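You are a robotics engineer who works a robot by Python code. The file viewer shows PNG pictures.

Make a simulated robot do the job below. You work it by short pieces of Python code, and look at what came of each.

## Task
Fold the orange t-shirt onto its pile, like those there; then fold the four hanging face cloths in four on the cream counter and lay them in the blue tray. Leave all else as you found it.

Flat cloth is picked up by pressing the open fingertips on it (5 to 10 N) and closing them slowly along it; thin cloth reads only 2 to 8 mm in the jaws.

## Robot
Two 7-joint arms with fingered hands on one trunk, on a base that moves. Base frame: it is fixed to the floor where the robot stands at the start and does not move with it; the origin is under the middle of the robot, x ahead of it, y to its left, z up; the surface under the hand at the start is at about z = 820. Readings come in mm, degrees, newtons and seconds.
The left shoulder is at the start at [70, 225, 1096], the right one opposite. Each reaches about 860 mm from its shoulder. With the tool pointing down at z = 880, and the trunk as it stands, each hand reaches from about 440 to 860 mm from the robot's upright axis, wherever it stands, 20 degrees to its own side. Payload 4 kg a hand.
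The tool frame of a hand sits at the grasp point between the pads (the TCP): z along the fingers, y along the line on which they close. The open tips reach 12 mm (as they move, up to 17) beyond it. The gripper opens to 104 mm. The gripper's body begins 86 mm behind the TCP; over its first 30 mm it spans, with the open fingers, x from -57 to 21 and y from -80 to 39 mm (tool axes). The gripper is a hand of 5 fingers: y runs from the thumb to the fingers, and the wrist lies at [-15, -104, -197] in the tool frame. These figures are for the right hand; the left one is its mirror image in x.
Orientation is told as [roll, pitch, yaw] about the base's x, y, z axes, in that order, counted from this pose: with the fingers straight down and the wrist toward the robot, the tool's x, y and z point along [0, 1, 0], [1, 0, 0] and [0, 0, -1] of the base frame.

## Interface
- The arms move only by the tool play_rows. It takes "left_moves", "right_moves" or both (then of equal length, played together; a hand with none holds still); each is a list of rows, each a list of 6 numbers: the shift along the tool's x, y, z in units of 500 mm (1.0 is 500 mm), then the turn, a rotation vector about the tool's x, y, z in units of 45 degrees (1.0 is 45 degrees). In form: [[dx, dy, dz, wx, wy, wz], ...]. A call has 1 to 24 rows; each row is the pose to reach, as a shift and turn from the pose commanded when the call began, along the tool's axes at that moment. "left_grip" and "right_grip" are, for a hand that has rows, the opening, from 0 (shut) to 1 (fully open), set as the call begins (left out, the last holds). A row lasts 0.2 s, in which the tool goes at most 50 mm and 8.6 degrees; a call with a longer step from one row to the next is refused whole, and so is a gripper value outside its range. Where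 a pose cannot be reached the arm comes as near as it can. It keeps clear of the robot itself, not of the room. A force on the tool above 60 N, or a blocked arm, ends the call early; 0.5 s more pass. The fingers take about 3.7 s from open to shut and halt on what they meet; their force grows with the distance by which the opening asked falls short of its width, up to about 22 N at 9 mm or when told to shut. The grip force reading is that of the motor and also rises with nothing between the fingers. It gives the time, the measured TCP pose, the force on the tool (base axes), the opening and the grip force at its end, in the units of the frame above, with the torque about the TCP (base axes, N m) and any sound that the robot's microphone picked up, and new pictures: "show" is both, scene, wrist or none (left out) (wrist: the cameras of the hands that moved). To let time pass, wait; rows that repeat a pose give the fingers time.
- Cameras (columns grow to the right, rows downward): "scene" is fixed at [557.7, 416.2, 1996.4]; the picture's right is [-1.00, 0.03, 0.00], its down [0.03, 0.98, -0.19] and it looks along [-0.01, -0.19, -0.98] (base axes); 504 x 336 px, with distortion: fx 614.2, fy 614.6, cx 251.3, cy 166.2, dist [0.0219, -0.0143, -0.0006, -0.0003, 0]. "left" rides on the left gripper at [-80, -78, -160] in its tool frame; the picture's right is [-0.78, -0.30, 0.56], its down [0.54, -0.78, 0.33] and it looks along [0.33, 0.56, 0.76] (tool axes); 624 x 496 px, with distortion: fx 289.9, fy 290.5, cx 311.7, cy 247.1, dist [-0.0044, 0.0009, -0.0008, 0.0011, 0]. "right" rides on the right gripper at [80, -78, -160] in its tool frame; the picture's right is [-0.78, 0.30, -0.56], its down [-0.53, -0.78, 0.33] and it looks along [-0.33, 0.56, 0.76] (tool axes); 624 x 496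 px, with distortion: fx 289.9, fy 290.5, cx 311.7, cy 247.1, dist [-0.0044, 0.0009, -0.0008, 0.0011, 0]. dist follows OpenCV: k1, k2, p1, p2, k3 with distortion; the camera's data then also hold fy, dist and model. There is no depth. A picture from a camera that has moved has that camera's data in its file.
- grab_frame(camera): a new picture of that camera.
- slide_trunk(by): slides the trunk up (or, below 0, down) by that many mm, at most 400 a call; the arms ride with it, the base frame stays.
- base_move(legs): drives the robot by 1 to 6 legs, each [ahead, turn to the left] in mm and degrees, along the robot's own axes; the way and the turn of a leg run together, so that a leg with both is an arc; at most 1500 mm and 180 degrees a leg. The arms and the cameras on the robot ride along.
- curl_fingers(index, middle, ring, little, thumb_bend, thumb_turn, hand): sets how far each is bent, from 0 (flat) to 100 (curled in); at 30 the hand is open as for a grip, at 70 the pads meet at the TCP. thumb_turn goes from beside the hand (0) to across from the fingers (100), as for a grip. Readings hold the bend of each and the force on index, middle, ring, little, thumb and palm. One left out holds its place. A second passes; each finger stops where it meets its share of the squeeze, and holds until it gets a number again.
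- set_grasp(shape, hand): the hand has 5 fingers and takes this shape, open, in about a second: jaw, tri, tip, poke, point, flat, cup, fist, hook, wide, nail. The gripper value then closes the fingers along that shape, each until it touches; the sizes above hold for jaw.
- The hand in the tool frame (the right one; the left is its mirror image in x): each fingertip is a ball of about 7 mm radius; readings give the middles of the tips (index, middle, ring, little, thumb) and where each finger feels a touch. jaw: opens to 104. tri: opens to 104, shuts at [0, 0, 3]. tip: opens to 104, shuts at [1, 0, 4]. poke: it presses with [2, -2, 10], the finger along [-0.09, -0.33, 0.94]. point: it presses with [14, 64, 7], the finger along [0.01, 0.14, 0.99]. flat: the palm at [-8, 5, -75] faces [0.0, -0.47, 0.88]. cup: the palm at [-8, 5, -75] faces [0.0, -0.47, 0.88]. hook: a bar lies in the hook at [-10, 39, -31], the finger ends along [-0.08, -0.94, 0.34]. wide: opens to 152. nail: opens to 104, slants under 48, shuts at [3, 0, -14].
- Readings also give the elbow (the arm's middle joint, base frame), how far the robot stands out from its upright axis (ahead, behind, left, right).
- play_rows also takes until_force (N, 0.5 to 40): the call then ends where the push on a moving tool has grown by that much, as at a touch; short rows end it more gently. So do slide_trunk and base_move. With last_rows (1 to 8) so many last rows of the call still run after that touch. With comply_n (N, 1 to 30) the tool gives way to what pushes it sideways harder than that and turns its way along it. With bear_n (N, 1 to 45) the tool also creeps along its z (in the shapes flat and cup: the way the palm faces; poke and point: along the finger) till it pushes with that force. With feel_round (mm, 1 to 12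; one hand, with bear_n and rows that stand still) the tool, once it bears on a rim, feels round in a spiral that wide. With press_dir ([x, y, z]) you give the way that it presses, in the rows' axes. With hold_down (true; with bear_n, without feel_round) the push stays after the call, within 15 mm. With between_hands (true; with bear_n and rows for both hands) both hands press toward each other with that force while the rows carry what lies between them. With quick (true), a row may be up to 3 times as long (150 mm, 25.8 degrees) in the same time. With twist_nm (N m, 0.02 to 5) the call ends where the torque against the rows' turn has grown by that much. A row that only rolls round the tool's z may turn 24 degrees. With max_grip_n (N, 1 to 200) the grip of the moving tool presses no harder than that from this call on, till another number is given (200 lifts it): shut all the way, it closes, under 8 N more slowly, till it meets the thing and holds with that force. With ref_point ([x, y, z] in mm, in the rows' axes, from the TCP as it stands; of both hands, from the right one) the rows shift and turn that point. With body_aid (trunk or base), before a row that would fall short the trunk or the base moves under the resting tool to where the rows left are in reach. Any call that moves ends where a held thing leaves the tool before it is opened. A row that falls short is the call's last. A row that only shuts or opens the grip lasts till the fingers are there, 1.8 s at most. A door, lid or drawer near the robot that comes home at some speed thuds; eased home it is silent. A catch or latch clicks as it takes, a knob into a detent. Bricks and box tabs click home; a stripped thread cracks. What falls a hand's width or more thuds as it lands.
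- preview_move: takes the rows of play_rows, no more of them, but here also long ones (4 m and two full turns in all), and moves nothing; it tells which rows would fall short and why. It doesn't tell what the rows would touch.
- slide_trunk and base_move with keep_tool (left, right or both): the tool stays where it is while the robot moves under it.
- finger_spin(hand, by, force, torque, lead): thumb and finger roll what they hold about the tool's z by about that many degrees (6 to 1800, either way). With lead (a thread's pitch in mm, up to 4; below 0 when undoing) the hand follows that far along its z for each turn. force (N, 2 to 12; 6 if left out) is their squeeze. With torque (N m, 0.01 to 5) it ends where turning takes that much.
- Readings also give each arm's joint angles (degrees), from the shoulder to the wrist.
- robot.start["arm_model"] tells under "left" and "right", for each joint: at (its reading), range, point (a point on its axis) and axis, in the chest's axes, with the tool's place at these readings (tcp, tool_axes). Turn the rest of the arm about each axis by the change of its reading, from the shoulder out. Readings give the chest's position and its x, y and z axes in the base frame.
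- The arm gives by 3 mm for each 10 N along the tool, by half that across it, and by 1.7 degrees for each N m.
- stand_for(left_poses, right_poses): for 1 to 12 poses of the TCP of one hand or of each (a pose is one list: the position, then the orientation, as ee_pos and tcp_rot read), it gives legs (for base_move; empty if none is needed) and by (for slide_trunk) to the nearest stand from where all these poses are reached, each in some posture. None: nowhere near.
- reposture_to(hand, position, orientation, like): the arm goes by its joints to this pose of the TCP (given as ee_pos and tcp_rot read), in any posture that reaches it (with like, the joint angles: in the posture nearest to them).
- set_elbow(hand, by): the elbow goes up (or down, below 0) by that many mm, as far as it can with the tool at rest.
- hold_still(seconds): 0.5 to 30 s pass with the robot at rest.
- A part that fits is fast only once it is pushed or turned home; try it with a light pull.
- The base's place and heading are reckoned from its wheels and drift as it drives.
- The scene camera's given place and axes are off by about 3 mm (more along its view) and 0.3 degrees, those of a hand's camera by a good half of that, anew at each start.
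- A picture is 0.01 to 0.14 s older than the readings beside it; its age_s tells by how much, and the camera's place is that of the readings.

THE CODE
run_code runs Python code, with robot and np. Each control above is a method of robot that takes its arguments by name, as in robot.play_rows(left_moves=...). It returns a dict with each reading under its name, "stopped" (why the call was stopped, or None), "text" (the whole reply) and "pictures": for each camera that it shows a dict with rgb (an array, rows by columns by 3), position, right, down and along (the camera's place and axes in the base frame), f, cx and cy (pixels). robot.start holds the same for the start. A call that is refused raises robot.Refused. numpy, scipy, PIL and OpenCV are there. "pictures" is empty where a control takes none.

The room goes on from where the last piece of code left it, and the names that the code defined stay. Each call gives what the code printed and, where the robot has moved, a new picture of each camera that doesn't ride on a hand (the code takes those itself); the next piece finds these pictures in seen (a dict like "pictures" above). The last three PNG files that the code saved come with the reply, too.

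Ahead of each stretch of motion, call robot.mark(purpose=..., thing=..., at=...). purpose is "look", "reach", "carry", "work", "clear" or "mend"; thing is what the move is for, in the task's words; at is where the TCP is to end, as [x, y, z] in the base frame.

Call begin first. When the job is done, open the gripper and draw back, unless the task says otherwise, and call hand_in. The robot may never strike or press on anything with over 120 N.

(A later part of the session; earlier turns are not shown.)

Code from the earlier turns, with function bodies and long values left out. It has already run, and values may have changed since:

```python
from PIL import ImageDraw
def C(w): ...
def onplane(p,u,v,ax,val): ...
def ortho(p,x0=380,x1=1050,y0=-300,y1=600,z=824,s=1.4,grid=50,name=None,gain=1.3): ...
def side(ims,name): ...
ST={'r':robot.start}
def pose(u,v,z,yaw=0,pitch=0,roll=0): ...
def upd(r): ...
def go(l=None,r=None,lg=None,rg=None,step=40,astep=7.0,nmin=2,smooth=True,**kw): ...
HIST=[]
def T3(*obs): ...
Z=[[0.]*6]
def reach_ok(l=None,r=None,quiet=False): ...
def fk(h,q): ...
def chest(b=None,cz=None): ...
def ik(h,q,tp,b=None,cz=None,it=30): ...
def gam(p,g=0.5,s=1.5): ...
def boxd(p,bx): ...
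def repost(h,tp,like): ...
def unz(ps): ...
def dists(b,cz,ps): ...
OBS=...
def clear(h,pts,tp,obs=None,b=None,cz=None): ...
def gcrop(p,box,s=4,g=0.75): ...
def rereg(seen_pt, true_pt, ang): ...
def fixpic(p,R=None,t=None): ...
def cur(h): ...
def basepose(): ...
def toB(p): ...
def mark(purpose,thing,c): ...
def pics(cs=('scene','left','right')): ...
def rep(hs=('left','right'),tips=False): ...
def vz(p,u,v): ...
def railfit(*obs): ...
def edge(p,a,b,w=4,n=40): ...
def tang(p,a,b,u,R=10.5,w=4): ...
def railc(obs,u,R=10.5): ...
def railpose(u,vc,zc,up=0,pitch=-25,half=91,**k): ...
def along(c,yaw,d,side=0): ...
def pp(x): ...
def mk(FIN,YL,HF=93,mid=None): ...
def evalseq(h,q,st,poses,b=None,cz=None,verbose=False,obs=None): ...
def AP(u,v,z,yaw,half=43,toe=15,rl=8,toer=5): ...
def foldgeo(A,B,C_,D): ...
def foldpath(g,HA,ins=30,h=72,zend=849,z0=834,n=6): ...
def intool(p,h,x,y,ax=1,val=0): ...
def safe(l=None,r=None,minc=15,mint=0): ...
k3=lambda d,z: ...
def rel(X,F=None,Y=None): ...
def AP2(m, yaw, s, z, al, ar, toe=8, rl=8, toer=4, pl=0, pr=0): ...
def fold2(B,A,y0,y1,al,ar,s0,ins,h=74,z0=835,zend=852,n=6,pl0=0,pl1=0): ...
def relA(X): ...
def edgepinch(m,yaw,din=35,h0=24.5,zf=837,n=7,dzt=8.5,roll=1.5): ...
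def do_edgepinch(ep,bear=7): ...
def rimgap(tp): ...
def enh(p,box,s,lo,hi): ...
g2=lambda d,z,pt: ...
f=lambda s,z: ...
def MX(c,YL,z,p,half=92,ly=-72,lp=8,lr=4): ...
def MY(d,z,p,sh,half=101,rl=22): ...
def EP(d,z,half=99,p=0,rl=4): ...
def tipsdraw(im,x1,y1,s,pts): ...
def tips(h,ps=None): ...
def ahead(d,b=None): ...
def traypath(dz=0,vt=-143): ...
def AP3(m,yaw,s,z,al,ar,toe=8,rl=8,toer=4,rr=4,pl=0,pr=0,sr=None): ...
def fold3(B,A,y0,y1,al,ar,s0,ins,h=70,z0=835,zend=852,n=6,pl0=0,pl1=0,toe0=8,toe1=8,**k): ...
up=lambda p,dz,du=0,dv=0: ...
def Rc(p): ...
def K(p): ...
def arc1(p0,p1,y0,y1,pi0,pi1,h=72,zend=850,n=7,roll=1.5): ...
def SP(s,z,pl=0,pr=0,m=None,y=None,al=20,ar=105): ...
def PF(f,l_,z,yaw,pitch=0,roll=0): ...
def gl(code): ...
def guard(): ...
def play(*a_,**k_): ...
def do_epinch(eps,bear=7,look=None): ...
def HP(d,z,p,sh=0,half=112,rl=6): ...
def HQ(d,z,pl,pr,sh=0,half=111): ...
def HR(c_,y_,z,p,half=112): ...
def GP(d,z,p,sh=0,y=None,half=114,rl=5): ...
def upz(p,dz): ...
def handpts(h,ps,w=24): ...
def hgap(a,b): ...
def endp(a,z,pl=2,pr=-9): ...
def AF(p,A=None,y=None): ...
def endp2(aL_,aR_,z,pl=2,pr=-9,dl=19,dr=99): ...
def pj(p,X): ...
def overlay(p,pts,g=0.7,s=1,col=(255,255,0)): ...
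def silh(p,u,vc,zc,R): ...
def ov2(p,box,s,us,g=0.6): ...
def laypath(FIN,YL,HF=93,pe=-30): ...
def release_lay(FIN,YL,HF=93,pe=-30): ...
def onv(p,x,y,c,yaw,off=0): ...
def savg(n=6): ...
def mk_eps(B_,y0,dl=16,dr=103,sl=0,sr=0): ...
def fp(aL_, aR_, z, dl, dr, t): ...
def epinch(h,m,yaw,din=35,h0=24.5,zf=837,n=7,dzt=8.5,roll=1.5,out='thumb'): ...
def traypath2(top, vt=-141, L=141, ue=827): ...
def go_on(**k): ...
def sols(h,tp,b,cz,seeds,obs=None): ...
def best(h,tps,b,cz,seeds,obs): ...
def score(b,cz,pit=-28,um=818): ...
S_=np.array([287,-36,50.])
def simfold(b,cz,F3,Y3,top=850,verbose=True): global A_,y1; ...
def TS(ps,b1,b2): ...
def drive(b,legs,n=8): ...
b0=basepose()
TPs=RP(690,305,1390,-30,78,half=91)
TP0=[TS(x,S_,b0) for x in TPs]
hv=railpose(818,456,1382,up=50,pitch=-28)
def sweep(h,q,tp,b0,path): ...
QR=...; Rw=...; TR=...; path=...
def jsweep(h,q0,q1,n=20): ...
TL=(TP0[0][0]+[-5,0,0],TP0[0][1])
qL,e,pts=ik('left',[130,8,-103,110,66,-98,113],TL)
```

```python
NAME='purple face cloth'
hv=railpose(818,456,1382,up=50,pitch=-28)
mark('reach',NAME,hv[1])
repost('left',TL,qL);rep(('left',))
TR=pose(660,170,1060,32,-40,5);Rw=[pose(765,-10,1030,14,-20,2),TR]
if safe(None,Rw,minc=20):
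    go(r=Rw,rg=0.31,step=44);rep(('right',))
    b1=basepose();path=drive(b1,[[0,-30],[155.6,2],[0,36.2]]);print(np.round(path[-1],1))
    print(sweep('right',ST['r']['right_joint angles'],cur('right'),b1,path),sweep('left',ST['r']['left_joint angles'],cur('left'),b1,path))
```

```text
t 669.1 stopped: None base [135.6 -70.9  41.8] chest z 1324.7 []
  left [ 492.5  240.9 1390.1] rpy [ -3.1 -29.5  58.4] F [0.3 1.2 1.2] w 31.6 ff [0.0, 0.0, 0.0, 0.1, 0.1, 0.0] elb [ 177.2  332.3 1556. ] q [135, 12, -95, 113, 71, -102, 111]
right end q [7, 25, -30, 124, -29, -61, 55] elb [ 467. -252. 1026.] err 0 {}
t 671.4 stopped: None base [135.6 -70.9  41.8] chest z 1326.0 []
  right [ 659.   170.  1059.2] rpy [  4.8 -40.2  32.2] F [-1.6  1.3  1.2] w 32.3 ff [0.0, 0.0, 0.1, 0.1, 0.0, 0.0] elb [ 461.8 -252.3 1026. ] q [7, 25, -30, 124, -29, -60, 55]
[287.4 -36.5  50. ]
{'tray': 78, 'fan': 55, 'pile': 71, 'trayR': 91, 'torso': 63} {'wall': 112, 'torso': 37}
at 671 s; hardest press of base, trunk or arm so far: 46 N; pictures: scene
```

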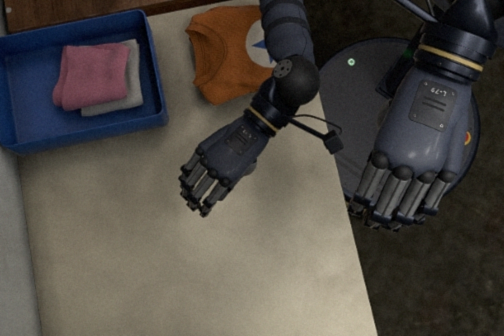

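```python
r=upd(robot.base_move(legs=[[0,-30],[155.6,2],[0,36.2]]))
rep()
print([x for x in r['text'].split('\n') if not x.startswith(('left_','right_'))])
P=pics()
side([gam(P['left'],0.7,1),gam(P['right'],0.7,1)],'/tmp/c.png')
pav=savg()
ortho(pav,380,1040,-290,460,z=821,s=1.4,name='/tmp/a.png')
```

```text
t 676.2 stopped: None base [289.9 -41.9  51. ] chest z 1326.0 []
  left [ 591.4  326.7 1389.8] rpy [ -3.1 -29.4  67.6] F [1.  2.6 0. ] w 31.6 ff [0.0, 0.0, 0.0, 0.1, 0.0, 0.0] elb [ 265.   366.7 1557.1] q [135, 12, -95, 113, 71, -102, 111]
  right [ 766.1  283.3 1059. ] rpy [  4.9 -40.1  41.5] F [-3.   1.   0.8] w 32.3 ff [0.0, 0.0, 0.0, 0.0, 0.1, 0.0] elb [ 639.6 -164.5 1026. ] q [7, 24, -30, 124, -29, -60, 55]
['clock: 676.2', 'trunk travel left (down, up): [-821.0, 119.0]', 'robot x, y, heading: [294.8, 17.1, 63.8]', 'stands out: [590.0, 270.0, 330.0, 430.0]', 'chest position: [292.1, 18.9, 1326.0]', 'chest axes: [[0.4405, 0.8977, 0.0], [-0.8977, 0.4405, 0.0005], [0.0004, -0.0003, 1.0]]', 'hardest press of base, trunk or arm so far: 46 N', 'stops so far: 1']
at 676 s; hardest press of base, trunk or arm so far: 46 N; pictures: scene, c.png, a.png
```

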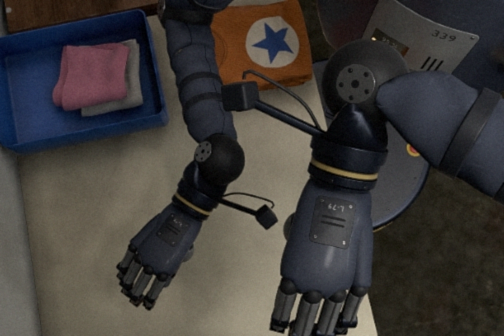

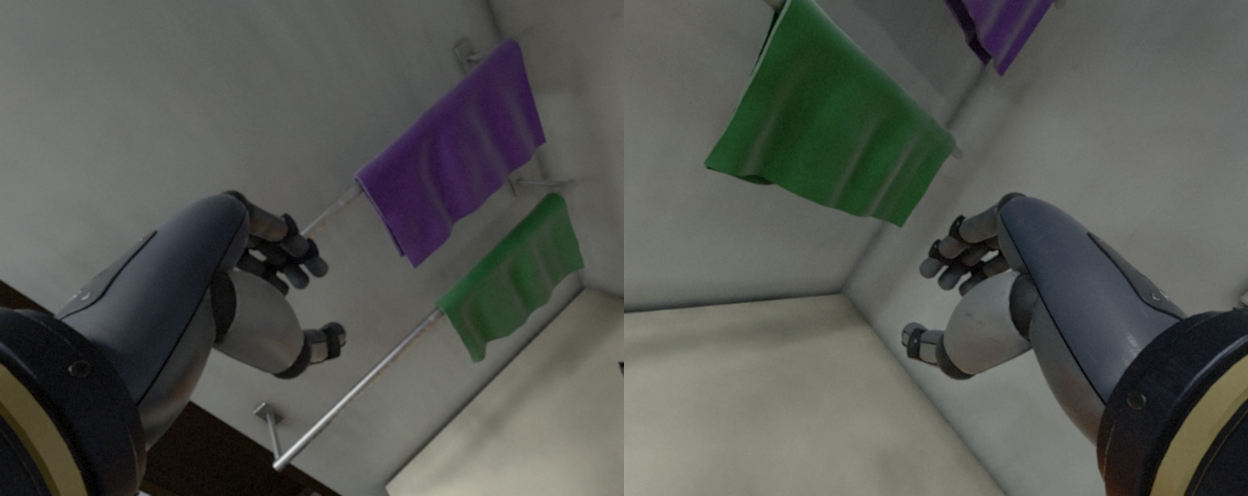

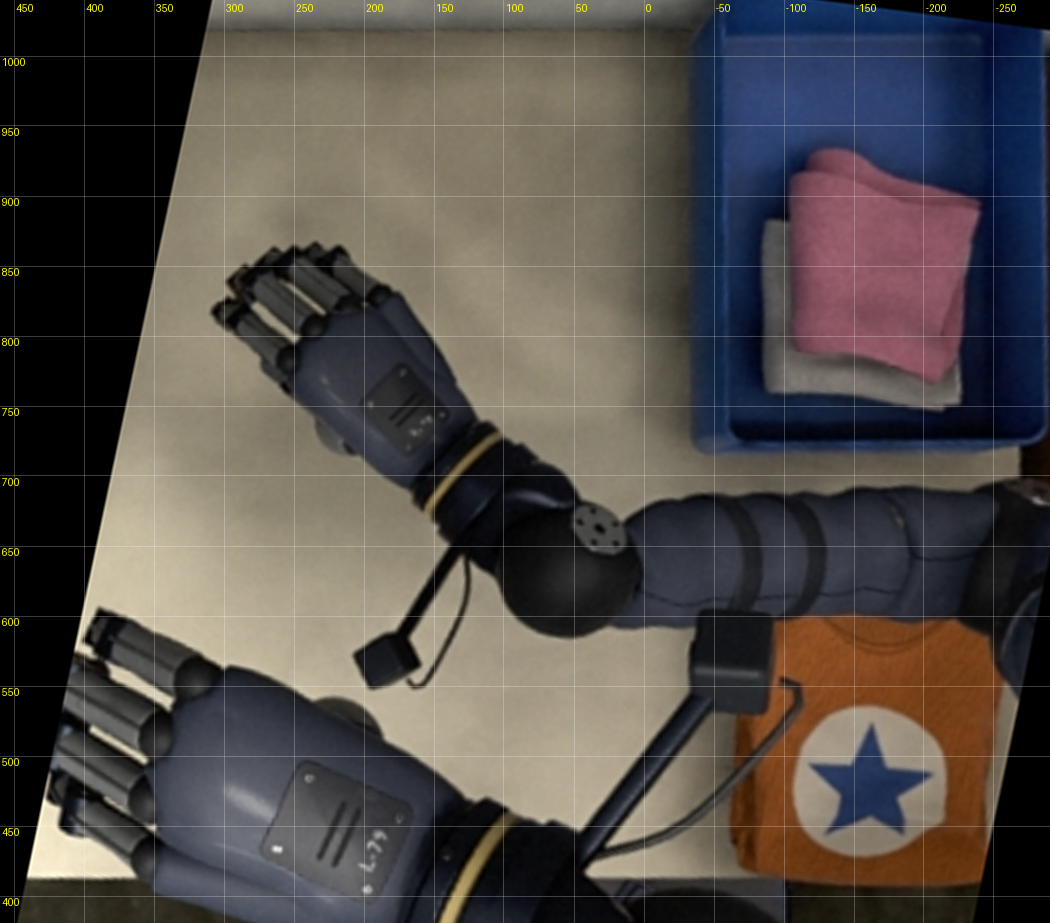

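```python
old=[o for o in HIST if 'left' in o and np.linalg.norm(C(o['left']['position'])[:2]-[0,0])>0]
# the picture pair taken before the pink pick-up
idx=[i for i,o in enumerate(HIST) if 'left' in o and 'right' in o and 'scene' in o]
for i in idx[-8:]: print(i,np.round(C(HIST[i]['left']['position'])),np.round(C(HIST[i]['right']['position'])))
side([gcrop(P['left'],(360,450,420,496),8,0.6),gcrop(P['left'],(552,260,612,320),7,0.6),gcrop(P['right'],(187,262,247,322),7,0.6)],'/tmp/a.png')
```

```text
193 [ 380.  284. 1000.] [ 542.  247. 1023.]
195 [ 487.  122. 1030.] [ 644.   64. 1028.]
196 [ 504.   94. 1013.] [ 653.   50. 1008.]
198 [ 513.   73. 1050.] [ 674.   26. 1045.]
199 [ 423.  208. 1122.] [ 469.  169. 1012.]
203 [ 422.  208. 1122.] [ 729.  -63. 1018.]
204 [ 423.  208. 1122.] [ 710.  -52. 1139.]
205 [ 600.  162. 1494.] [ 596.  222. 1137.]
at 676 s; hardest press of base, trunk or arm so far: 46 N; pictures: a.png
```

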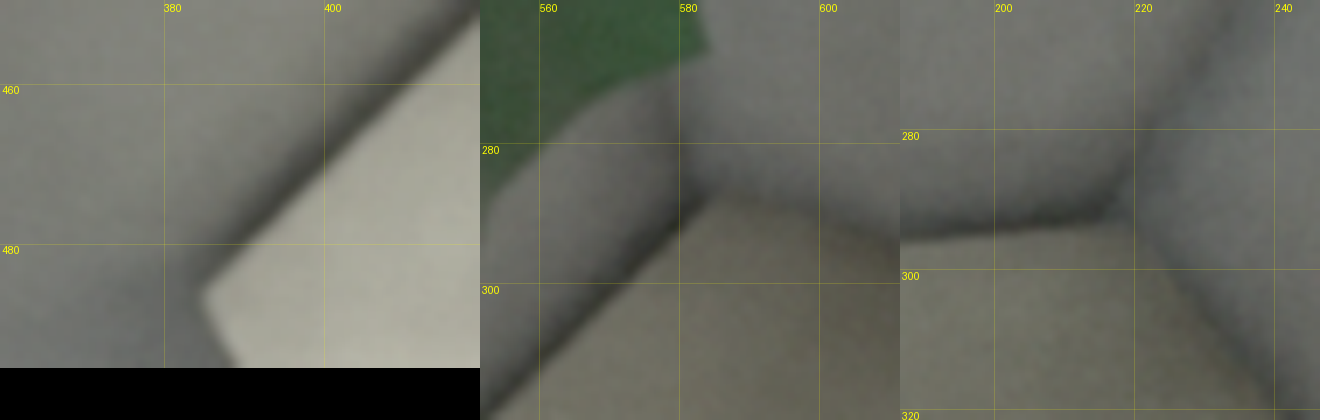

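```python
Ho=HIST[199]
print('before L', onplane(Ho['left'],246,460,2,821),onplane(Ho['left'],324,160,2,821),'R',onplane(Ho['right'],298,35,2,821))
print('now L', onplane(P['left'],384.5,486.5,2,821),onplane(P['left'],585,287.5,2,821),'R',onplane(P['right'],218,293.5,2,821),onplane(P['right'],2,313,2,821))
side([gcrop(Ho['left'],(220,430,280,490),7,0.6),gcrop(Ho['left'],(294,130,354,190),7,0.6),gcrop(Ho['right'],(268,5,328,65),7,0.6)],'/tmp/a.png')
# scene camera check with the right hand's camera housing
print(pj(pav,[C(P['right']['position']),C(P['left']['position'])]))
im=gcrop(pav,(200,60,330,260),5,0.7);d=ImageDraw.Draw(im)
for x,y in pj(pav,[C(P['right']['position']),C(P['left']['position'])]): d.ellipse([(x-200)*5-4,(y-60)*5-4,(x-200)*5+4,(y-60)*5+4],outline=(255,0,0))
im.save('/tmp/b.png')
```

```text
before L [417.9 527.9 821. ] [1024.6  532.3  821. ] R [1016.9  537.7  821. ]
now L [418.9 530.5 821. ] [1024.9  531.9  821. ] R [1017.1  529.7  821. ] [713.1 529.6 821. ]
[[257.1 221.4]
 [241.7 108.3]]
at 676 s; hardest press of base, trunk or arm so far: 46 N; pictures: a.png, b.png
```

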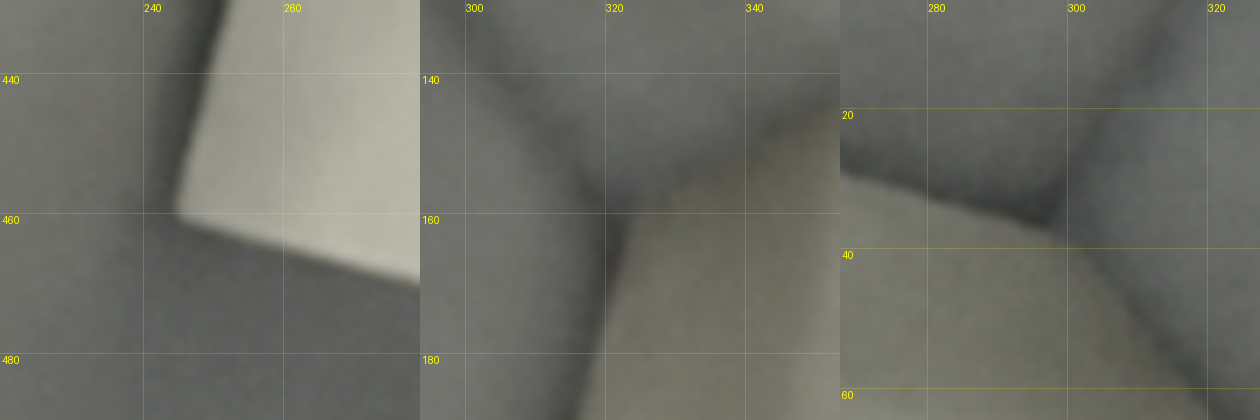

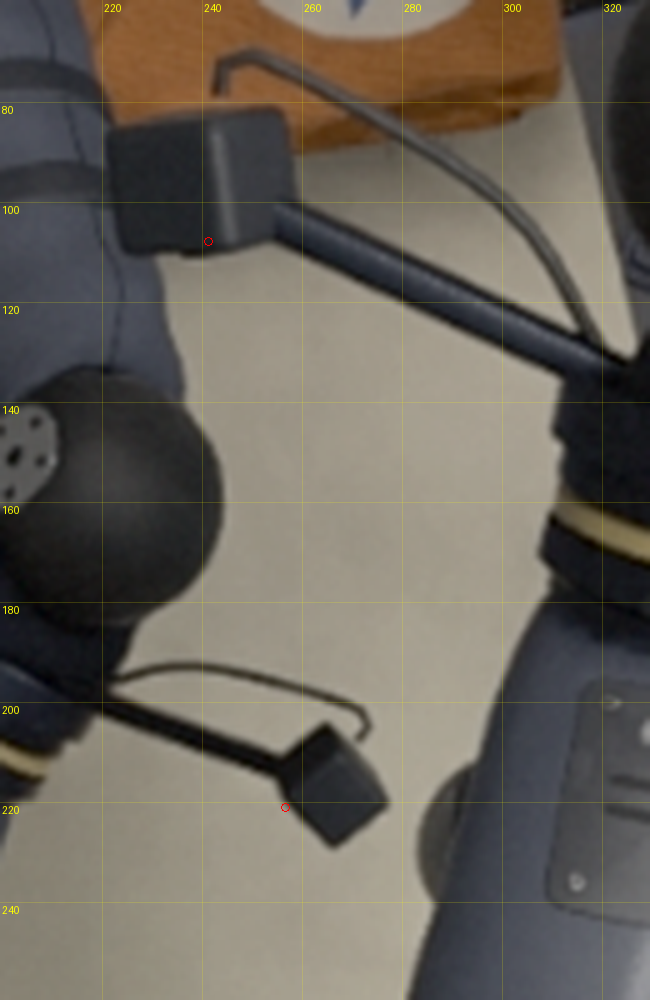

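```python
side([gcrop(P['left'],(335,155,455,290),5,0.55),gcrop(P['left'],(480,25,570,160),5,0.55)],'/tmp/a.png')
side([gcrop(P['right'],(310,0,450,90),5,0.55),gcrop(P['right'],(70,0,190,200),3.4,0.55)],'/tmp/b.png')
for nm,a,b in (('purple far front',(545,141),(376,75)),('green far front',(583,267),(278,226)),('green near front',(476,362),(82,166))):
    print(nm,T3((P['left'],*a),(P['right'],*b)))
```

```text
purple far front (array([ 934.4,  444.9, 1262.1]), [1.9, 1.9])
green far front (array([ 923.1,  436.6, 1036.6]), [0.6, 0.6])
green near front (array([ 694.4,  444.3, 1043. ]), [3.1, 3.1])
at 676 s; hardest press of base, trunk or arm so far: 46 N; pictures: a.png, b.png
```

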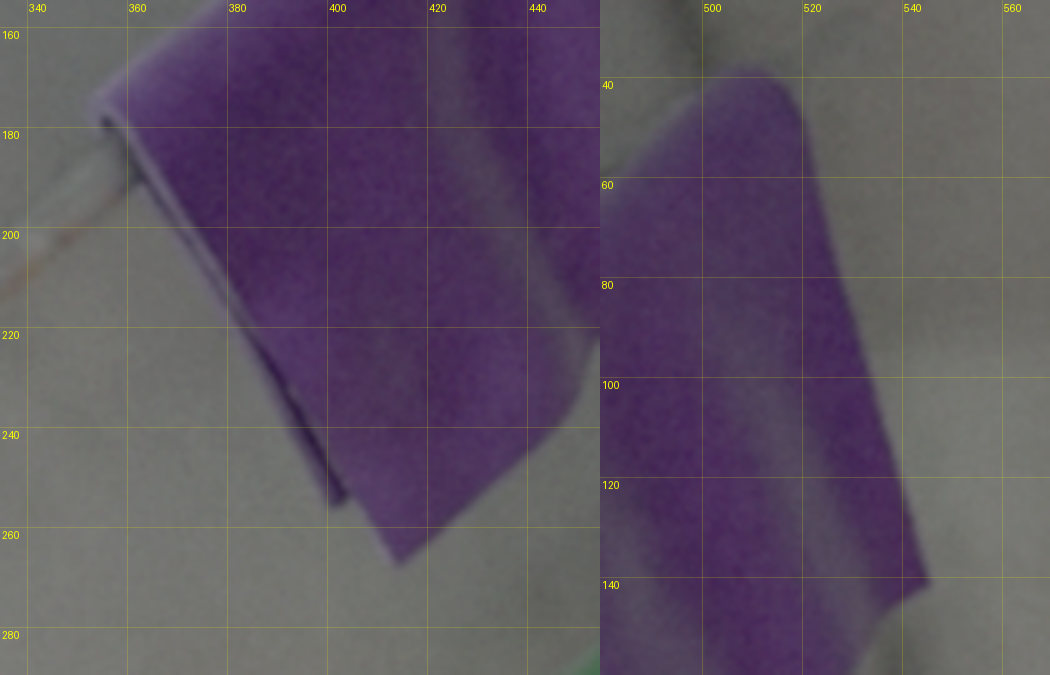

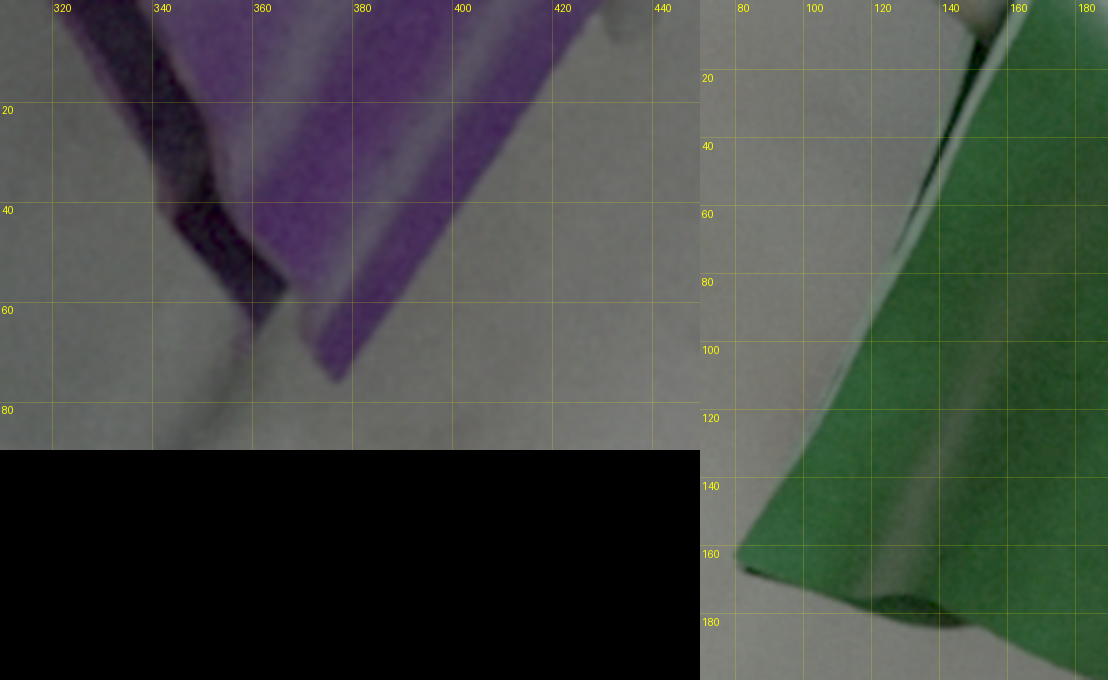

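```python
print('near top',onplane(P['left'],354,176,2,1391),'far top',onplane(P['left'],510,38,2,1392))
print('near front',onplane(P['left'],414.5,268,1,446),'near back',onplane(P['left'],401,256,1,464),'far back',onplane(P['right'],361,65,1,464),onplane(P['right'],361,65,0,930))
side([overlay(P['left'],[silh(P['left'],u,456,1382,10.5) for u in range(640,980,20)]+[silh(P['left'],u,458,1161,10.5) for u in range(400,980,20)],s=2,g=0.6)],'/tmp/a.png')
hv=railpose(818,456,1382,up=52,pitch=-28)
Lw=[pose(610,330,1400,69,-29,-3),pose(650,345,1415,72,-29,-3),pose(700,385,1430,77,-28,-3.5),hv[0]]
Rw=[pose(790,270,1180,55,-38,6),pose(835,300,1330,74,-34,8),pose(885,375,1425,86,-29,9),hv[1]]
for cz in (1326,1355):
    evalseq('left',ST['r']['left_joint angles'],cur('left'),Lw,verbose=True,cz=cz);evalseq('right',ST['r']['right_joint angles'],cur('right'),Rw,verbose=True,cz=cz)
print(reach_ok(Lw,Rw))
```

```text
near top [ 708.3  463.7 1391. ] far top [ 950.3  458.1 1392. ]
near front [ 700.7  446.  1253.8] near back [ 701.1  464.  1267.6] far back [ 920.3  464.  1260.4] [ 930.   471.2 1264.1]
   l [ 610.  330. 1400.] (0, 13, 33, 'torso') [135, 10, -95, 108, 71, -102, 109] [ 279.  358. 1557.]
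   l [ 650.  345. 1415.] (0, 13, 23, 'torso') [134, 4, -97, 95, 69, -101, 104] [ 307.  342. 1554.]
   l [ 700.  385. 1430.] (0, 15, 12, 'torso') [131, -3, -100, 76, 68, -97, 97] [ 344.  325. 1540.]
   l [ 727.  430. 1431.] (0, 17, 9, 'torso') [128, -6, -102, 64, 66, -92, 91] [ 363.  324. 1523.]
   r [ 790.  270. 1180.] (0, 11, 66, 'torso') [23, 41, -21, 133, 12, -65, 43] [ 744. -172. 1098.]
   r [ 835.  300. 1330.] (0, 13, 73, 'fan') [56, 46, -21, 109, 63, -66, 17] [ 819. -117. 1211.]
   r [ 885.  375. 1425.] (0, 39, 58, 'back') [85, 30, -28, 65, 77, -76, -10] [ 814.   -1. 1319.]
   r [ 909.  430. 1431.] (1, 31, 22, 'back') [98, 18, -30, 33, 78, -75, -30] [ 778.   53. 1385.]
   l [ 610.  330. 1400.] (0, 13, 33, 'torso') [133, 9, -97, 111, 69, -102, 113] [ 287.  363. 1577.]
   l [ 650.  345. 1415.] (0, 13, 24, 'torso') [132, 4, -99, 99, 68, -101, 108] [ 313.  348. 1574.]
   l [ 700.  385. 1430.] (0, 15, 14, 'torso') [129, -2, -101, 80, 67, -97, 101] [ 346.  333. 1560.]
   l [ 727.  430. 1431.] (0, 18, 12, 'torso') [126, -5, -104, 68, 65, -92, 95] [ 363.  333. 1544.]
   r [ 790.  270. 1180.] (0, 13, 51, 'fan') [19, 42, -23, 131, 8, -60, 46] [ 739. -189. 1125.]
   r [ 835.  300. 1330.] (0, 14, 55, 'fan') [53, 50, -25, 111, 63, -59, 19] [ 818. -143. 1240.]
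   r [ 885.  375. 1425.] (0, 37, 58, 'back') [82, 33, -32, 69, 80, -72, -10] [ 819.  -18. 1332.]
   r [ 909.  430. 1431.] (0, 38, 21, 'back') [93, 21, -33, 40, 82, -72, -28] [ 790.   42. 1387.]
True
at 676 s; hardest press of base, trunk or arm so far: 46 N; pictures: scene, a.png
```

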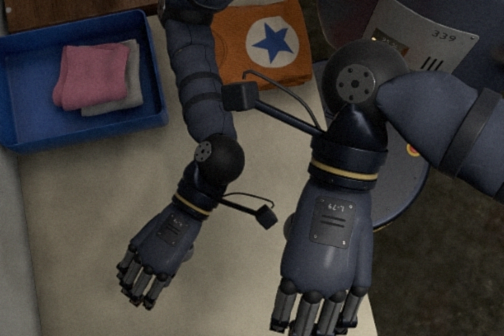

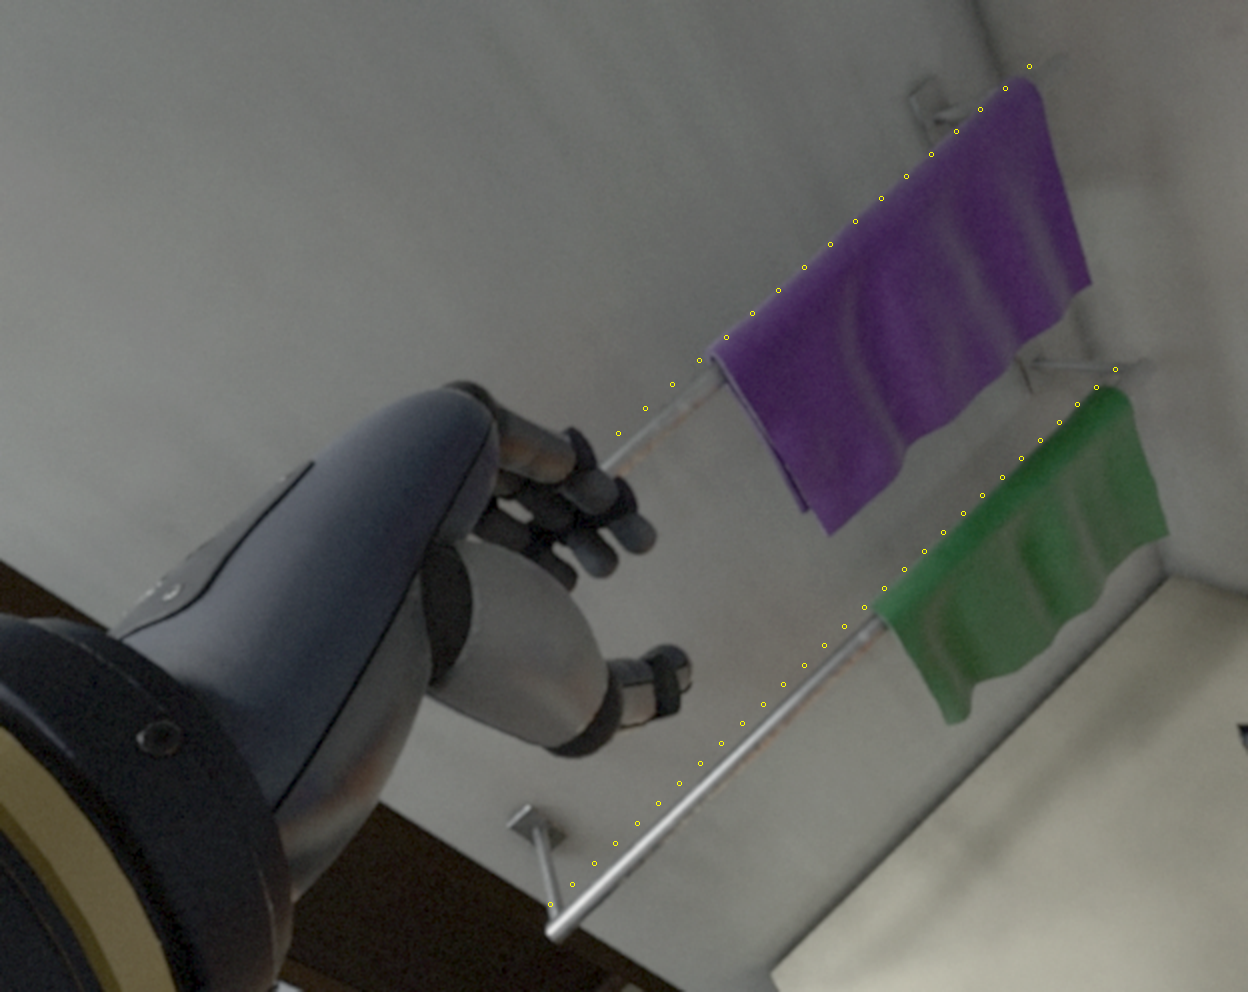

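```python
UM=821;PIT=-28
hv=railpose(UM,456,1382,up=42,pitch=PIT,half=90)
Lw[-1]=hv[0];Rw[-1]=hv[1]
if safe(Lw,Rw,minc=15,mint=0):
    go(Lw,Rw,lg=0.31,rg=0.31,step=40)
    rep(tips=True)
    P1=P;P=pics()
    side([overlay(P[c],[silh(P[c],u,456,1382,10.5) for u in range(660,980,20)],s=1.1,g=0.6) for c in ('left','right')],'/tmp/c.png')
```

```text
left end q [127, -6, -103, 64, 65, -92, 91] elb [ 366.  326. 1518.] err 0 {'torso': 10}
right end q [97, 18, -30, 32, 78, -74, -31] elb [ 777.   55. 1382.] err 1 {'back': 20}
t 680.0 stopped: None base [289.9 -41.9  50.9] chest z 1325.9 []
  left [ 731.   435.9 1421.7] rpy [ -3.5 -27.7  78.5] F [1.1 1.6 1.7] w 32.0 ff [0.1, 0.1, 0.0, 0.0, 0.0, 0.0] elb [ 370.4  338.6 1501. ] q [123, -6, -96, 63, 58, -96, 89]
    tips [[741.6, 456.2, 1429.1], [724.6, 460.0, 1428.5], [709.3, 463.1, 1431.2], [691.3, 461.1, 1442.1], [726.9, 415.8, 1407.5]]
  right [ 910.5  435.6 1421.6] rpy [  8.9 -27.9  89.9] F [-0.5  1.  -0.2] w 32.3 ff [0.1, 0.0, 0.0, 0.0, 0.1, 0.0] elb [ 774.3   58.2 1383. ] q [97, 18, -29, 31, 78, -74, -31]
    tips [[904.2, 457.2, 1430.4], [921.0, 458.4, 1427.7], [938.4, 459.6, 1428.7], [953.9, 454.4, 1438.8], [909.7, 415.5, 1408.8]]
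at 680 s; hardest press of base, trunk or arm so far: 46 N; pictures: scene, c.png
```

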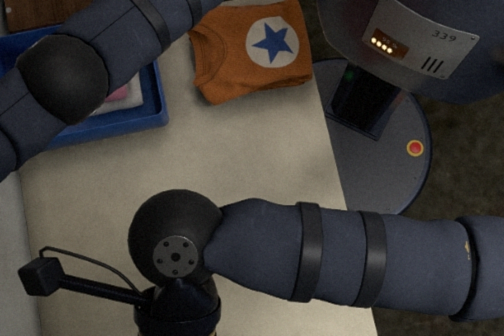

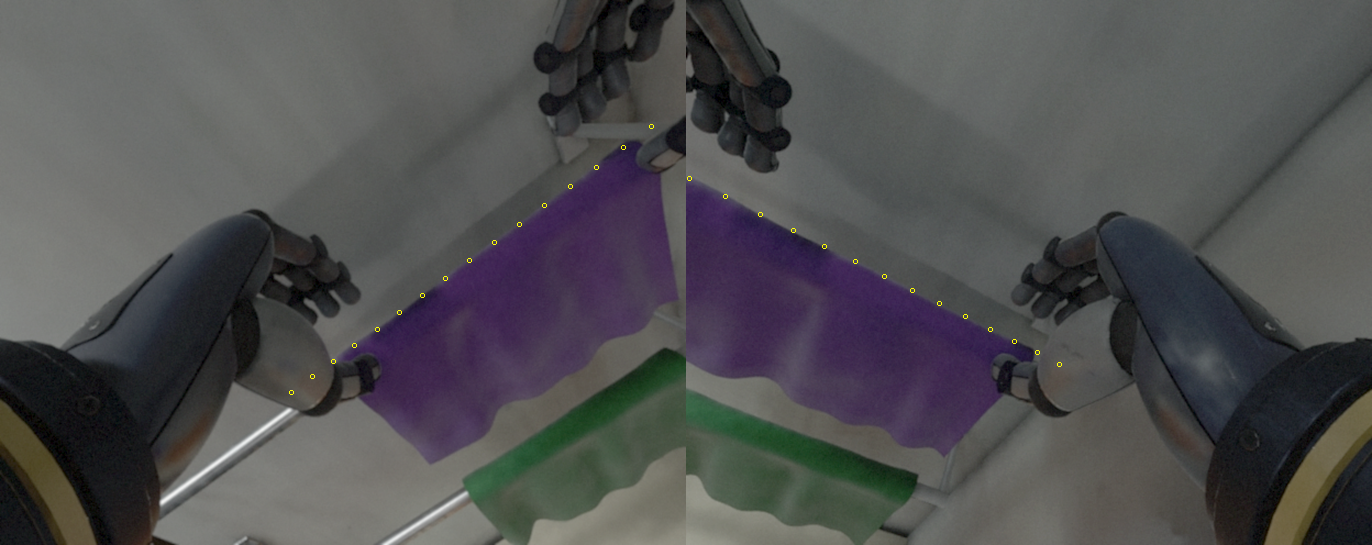

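```python
def tpx(p,u,vc,zc): return tuple(pj(p,silh(p,u,vc,zc,10.5))[0])
obs=[(P1['left'],tpx(P1['left'],725,456,1382),tpx(P1['left'],920,456,1382)),(P['left'],tpx(P['left'],740,456,1382),tpx(P['left'],915,456,1382)),(P['right'],tpx(P['right'],730,456,1382),tpx(P['right'],905,456,1382))]
for u in (731,911):
    for o_ in obs:
        n_,c_=tang(*o_,u,10.5);print(u,np.round(n_,2),round(float(c_-n_@[456,1382]),1))
    print(railc(obs,u))
def ov3(p,box,s,us,vc,zc,g=0.5):
    im=gcrop(p,box,s,g);d=ImageDraw.Draw(im)
    for u in us:
        arc=[(u,vc+10.5*np.cos(a),zc+10.5*np.sin(a)) for a in np.radians(np.arange(45,181,15))]+[(u,vc-10.5,zc-z) for z in (20,40,60)]
        xy=[((x-box[0])*s,(y-box[1])*s) for x,y in pj(p,arc)];d.line(xy,fill=(0,255,255));d.text(xy[0],str(u),fill=(0,255,255))
    return im
side([ov3(P['left'],(285,280,395,390),4,(690,710,730),456,1382),ov3(P['left'],(514,90,624,200),4,(910,930,950),456,1382),ov3(P['right'],(250,280,360,390),4,(910,930,950),456,1382)],'/tmp/a.png')
```

```text
731 [0.3 0.9] -1.1
731 [0.6 0.8] -0.2
731 [0.6 0.8] -0.5
[ 457.5 1380.3]
911 [0.3 0.9] 1.2
911 [0.6 0.8] -0.7
911 [0.6 0.8] -1.7
[ 449.7 1385.5]
at 680 s; hardest press of base, trunk or arm so far: 46 N; pictures: a.png
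```

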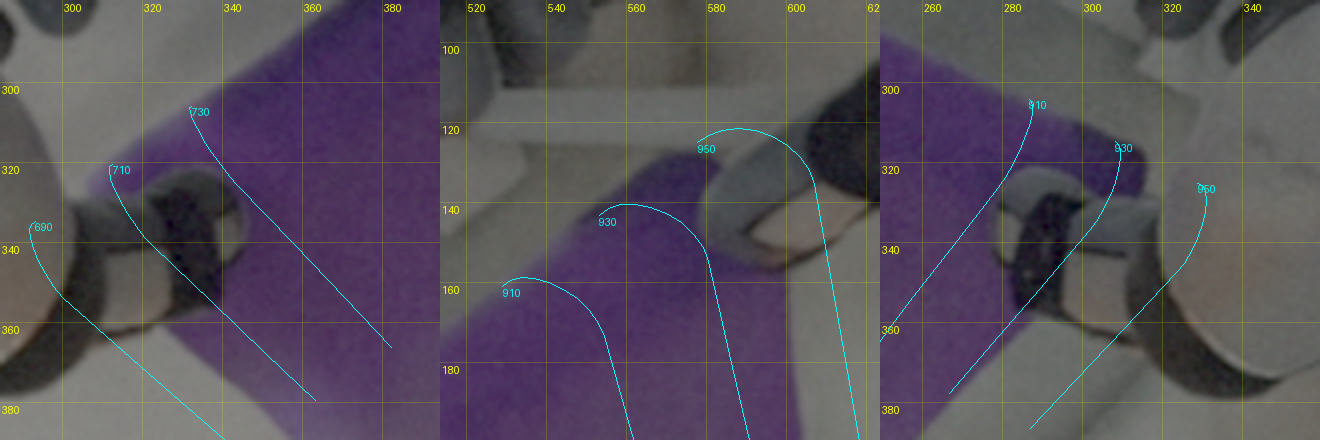

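```python
def thumbposes(UM,vcs,zcs,seq,pit,half=90):
    out=[]
    base_=railpose(UM,456,1382,up=0,pitch=pit,half=half)
    for th,rho in seq:
        pr=[]
        for i,h in enumerate(('left','right')):
            R=base_[i][1];t_=R@np.array(ST['r'][h+'_fingertips'][4]);u_=base_[i][0][0]
            pr.append((np.array([u_,vcs[i]-rho*np.cos(np.radians(th))-t_[1],zcs[i]+rho*np.sin(np.radians(th))-t_[2]]),R))
        out.append(tuple(pr))
    return out
VCS=(457,455);ZCS=(1381,1381.5)
a_=thumbposes(UM,VCS,ZCS,[(30,26),(22,15.5)],PIT)
b_=thumbposes(UM,VCS,ZCS,[(t,15.5) for t in (12,2,-8,-18,-28)],PIT)
print([np.round(x[1][0],1) for x in a_+b_])
if reach_ok(*unz(a_+b_)):
    go(*unz(a_),step=9)
    rep(tips=True)
    Pa=pics(('left','right'))
    side([gcrop(Pa['left'],(250,230,470,450),2.9,0.5),gcrop(Pa['right'],(150,230,370,450),2.9,0.5)],'/tmp/a.png')
    for i,h in enumerate(('left','right')):
        t_=tips(h)[4];print(h,'thumb rho',np.hypot(t_[1]-VCS[i],t_[2]-ZCS[i]),ST['r'][h+'_fingertips'][4])
```

```text
[array([ 911. ,  452.5, 1407.3]), array([ 911. ,  460.7, 1400.1]), array([ 911. ,  459.9, 1397.5]), array([ 911. ,  459.5, 1394.8]), array([ 911. ,  459.7, 1392.1]), array([ 911. ,  460.3, 1389.5]), array([ 911. ,  461.3, 1387. ])]
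t 681.5 stopped: None base [289.9 -42.   50.9] chest z 1326.1 []
  left [ 730.8  460.8 1402.4] rpy [ -4.  -27.7  78.7] F [ 0.4 -0.8  3.1] w 32.3 ff [0.0, 0.1, 0.1, 0.0, 0.0, 0.1] elb [ 367.8  358.7 1480. ] q [118, -3, -95, 64, 53, -94, 88]
    tips [[741.4, 481.2, 1409.8], [724.3, 485.0, 1409.1], [709.0, 488.0, 1411.7], [691.0, 486.1, 1422.5], [726.5, 440.8, 1388.2]]
  right [ 911.4  459.5 1400.5] rpy [  8.9 -27.9  89.9] F [-0.8  0.3 -0.3] w 32.6 ff [0.1, 0.0, 0.0, 0.1, 0.0, 0.0] elb [ 758.9   76.  1393. ] q [99, 14, -29, 22, 78, -71, -37]
    tips [[905.1, 481.1, 1409.3], [921.9, 482.3, 1406.6], [939.3, 483.5, 1407.6], [954.8, 478.3, 1417.7], [911.6, 438.4, 1385.6]]
left thumb rho 17.737449308263677 [0.5, -24.7, 3.0]
right thumb rho 17.128317821278415 [-0.7, -25.6, 3.2]
at 682 s; hardest press of base, trunk or arm so far: 46 N; pictures: scene, a.png
```

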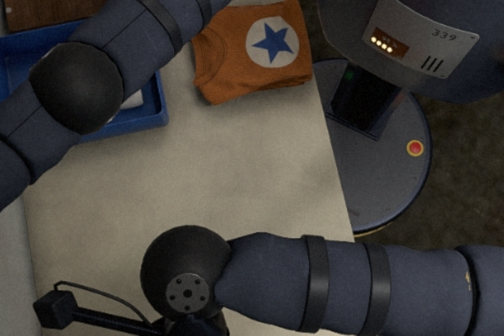

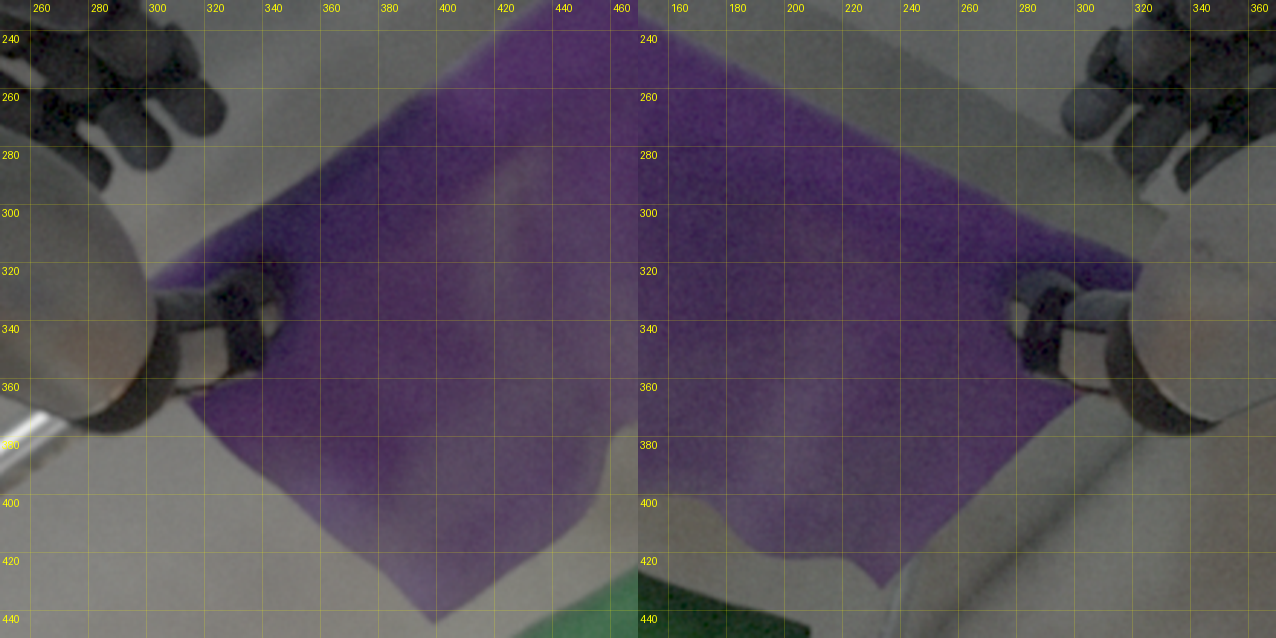

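```python
VCS=(457,456.2)
hem0=[onplane(Pa['left'],399,445,1,446),onplane(Pa['right'],234,433,1,445)];print(hem0)
b_=thumbposes(UM,VCS,ZCS,[(t,15.3) for t in (20,11,2,-7,-16,-25,-30)],PIT)
play({'left':[x[0] for x in b_],'right':[x[1] for x in b_]})
rep(tips=True)
Pb=pics(('left','right'))
side([gcrop(Pb['left'],(250,230,470,450),2.9,0.5),gcrop(Pb['right'],(150,230,370,450),2.9,0.5)],'/tmp/a.png')
for i,h in enumerate(('left','right')):
    t_=tips(h)[4];print(h,'thumb rho',np.hypot(t_[1]-VCS[i],t_[2]-ZCS[i]),ST['r'][h+'_fingertips'][4])
print(pj(Pb['left'],hem0[0]),pj(Pb['right'],hem0[1]),pj(Pb['left'],hem0[0]-[0,0,12]),pj(Pb['right'],hem0[1]-[0,0,12]))
```

```text
[array([ 699.4,  446. , 1239.3]), array([ 928.8,  445. , 1250. ])]
t 683.8 stopped: None base [289.9 -42.   50.9] chest z 1326.0 []
  left [ 731.5  461.7 1386.1] rpy [ -3.8 -27.1  79. ] F [ 0.3 -2.3 -0.3] w 32.0 ff [0.0, 0.0, 0.1, 0.0, 0.0, 0.0] elb [ 369.9  363.4 1472. ] q [117, -3, -95, 65, 52, -95, 90]
    tips [[742.0, 482.2, 1393.3], [724.9, 485.9, 1392.6], [709.6, 488.9, 1395.3], [691.7, 486.9, 1406.1], [727.2, 440.8, 1371.1]]
  right [ 911.9  461.8 1388.8] rpy [  9.  -27.8  90.4] F [-1.5 -4.5  0.6] w 34.0 ff [0.0, 0.0, 0.1, 0.0, 0.0, 0.0] elb [ 758.4   78.2 1389. ] q [98, 14, -29, 21, 78, -70, -39]
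    tips [[905.4, 483.4, 1397.6], [922.1, 484.8, 1394.9], [939.6, 486.1, 1395.8], [955.1, 481.1, 1405.9], [911.8, 439.8, 1374.0]]
left thumb rho 18.971335252061724 [0.5, -25.8, 3.6]
right thumb rho 18.041762160262476 [-0.2, -26.4, 2.8]
[[390.8 436.9]] [[238.2 428.9]] [[397.2 442.3]] [[232.6 435. ]]
at 684 s; hardest press of base, trunk or arm so far: 46 N; pictures: scene, a.png
```

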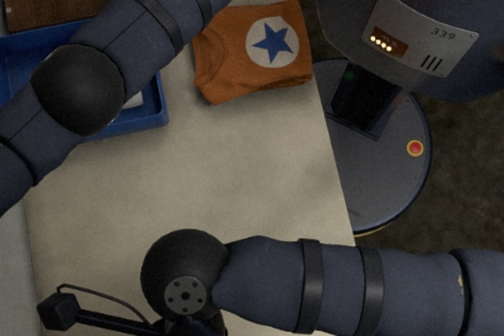

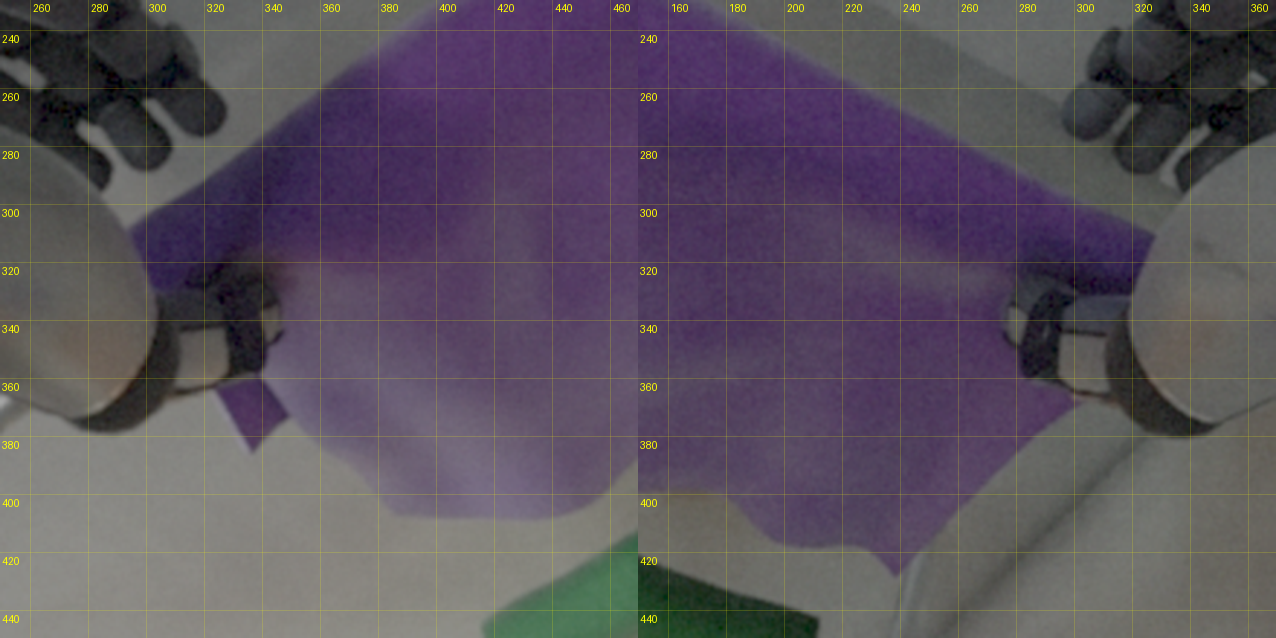

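```python
g0=(railpose(UM,455.3,1380.5,up=0,pitch=PIT,half=90)[0],railpose(UM,454.8,1381.3,up=0,pitch=PIT,half=90)[1])
go(*g0,nmin=2)
Pc=pics(('left','right'))
side([gcrop(Pc['left'],(250,230,470,450),2.9,0.5),gcrop(Pc['right'],(150,230,370,450),2.9,0.5)],'/tmp/a.png')
print(pj(Pc['left'],hem0[0]),pj(Pc['right'],hem0[1]),pj(Pc['left'],hem0[0]-[0,0,12]),pj(Pc['right'],hem0[1]-[0,0,12]))
upd(robot.play_rows(left_moves=Z*2,right_moves=Z*2,left_grip=0.0,right_grip=0.0,max_grip_n=7))
rep(tips=True)
P=pics(('left','right'))
side([gcrop(P['left'],(250,230,470,450),2.9,0.5),gcrop(P['right'],(150,230,370,450),2.9,0.5)],'/tmp/b.png')
```

```text
[[388.5 431.6]] [[244.4 420.9]] [[395.  437.3]] [[238.8 427.4]]
t 689.2 stopped: None base [289.9 -41.9  51. ] chest z 1326.1 []
  left [ 730.4  459.  1384. ] rpy [ -3.6 -27.7  78.8] F [-0.3  3.5  3.1] w 6.8 ff [0.1, 0.0, 0.0, 0.0, 0.1, 0.0] elb [ 369.7  362.4 1473. ] q [117, -3, -95, 66, 52, -96, 90]
    tips [[739.7, 470.5, 1385.3], [721.7, 470.4, 1383.0], [703.9, 469.5, 1383.7], [686.9, 466.0, 1394.3], [727.2, 442.4, 1370.6]]
  right [ 908.9  458.4 1385.6] rpy [  9.3 -28.6  90. ] F [0.2 4.  2.7] w 6.8 ff [0.0, 0.0, 0.0, 0.1, 0.0, 0.0] elb [ 771.4   68.1 1363. ] q [94, 16, -28, 31, 78, -71, -34]
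    tips [[902.3, 468.0, 1386.3], [918.5, 470.4, 1384.1], [937.0, 469.0, 1383.8], [953.3, 459.3, 1391.3], [908.6, 441.5, 1371.4]]
at 690 s; hardest press of base, trunk or arm so far: 46 N; pictures: scene, a.png, b.png
```

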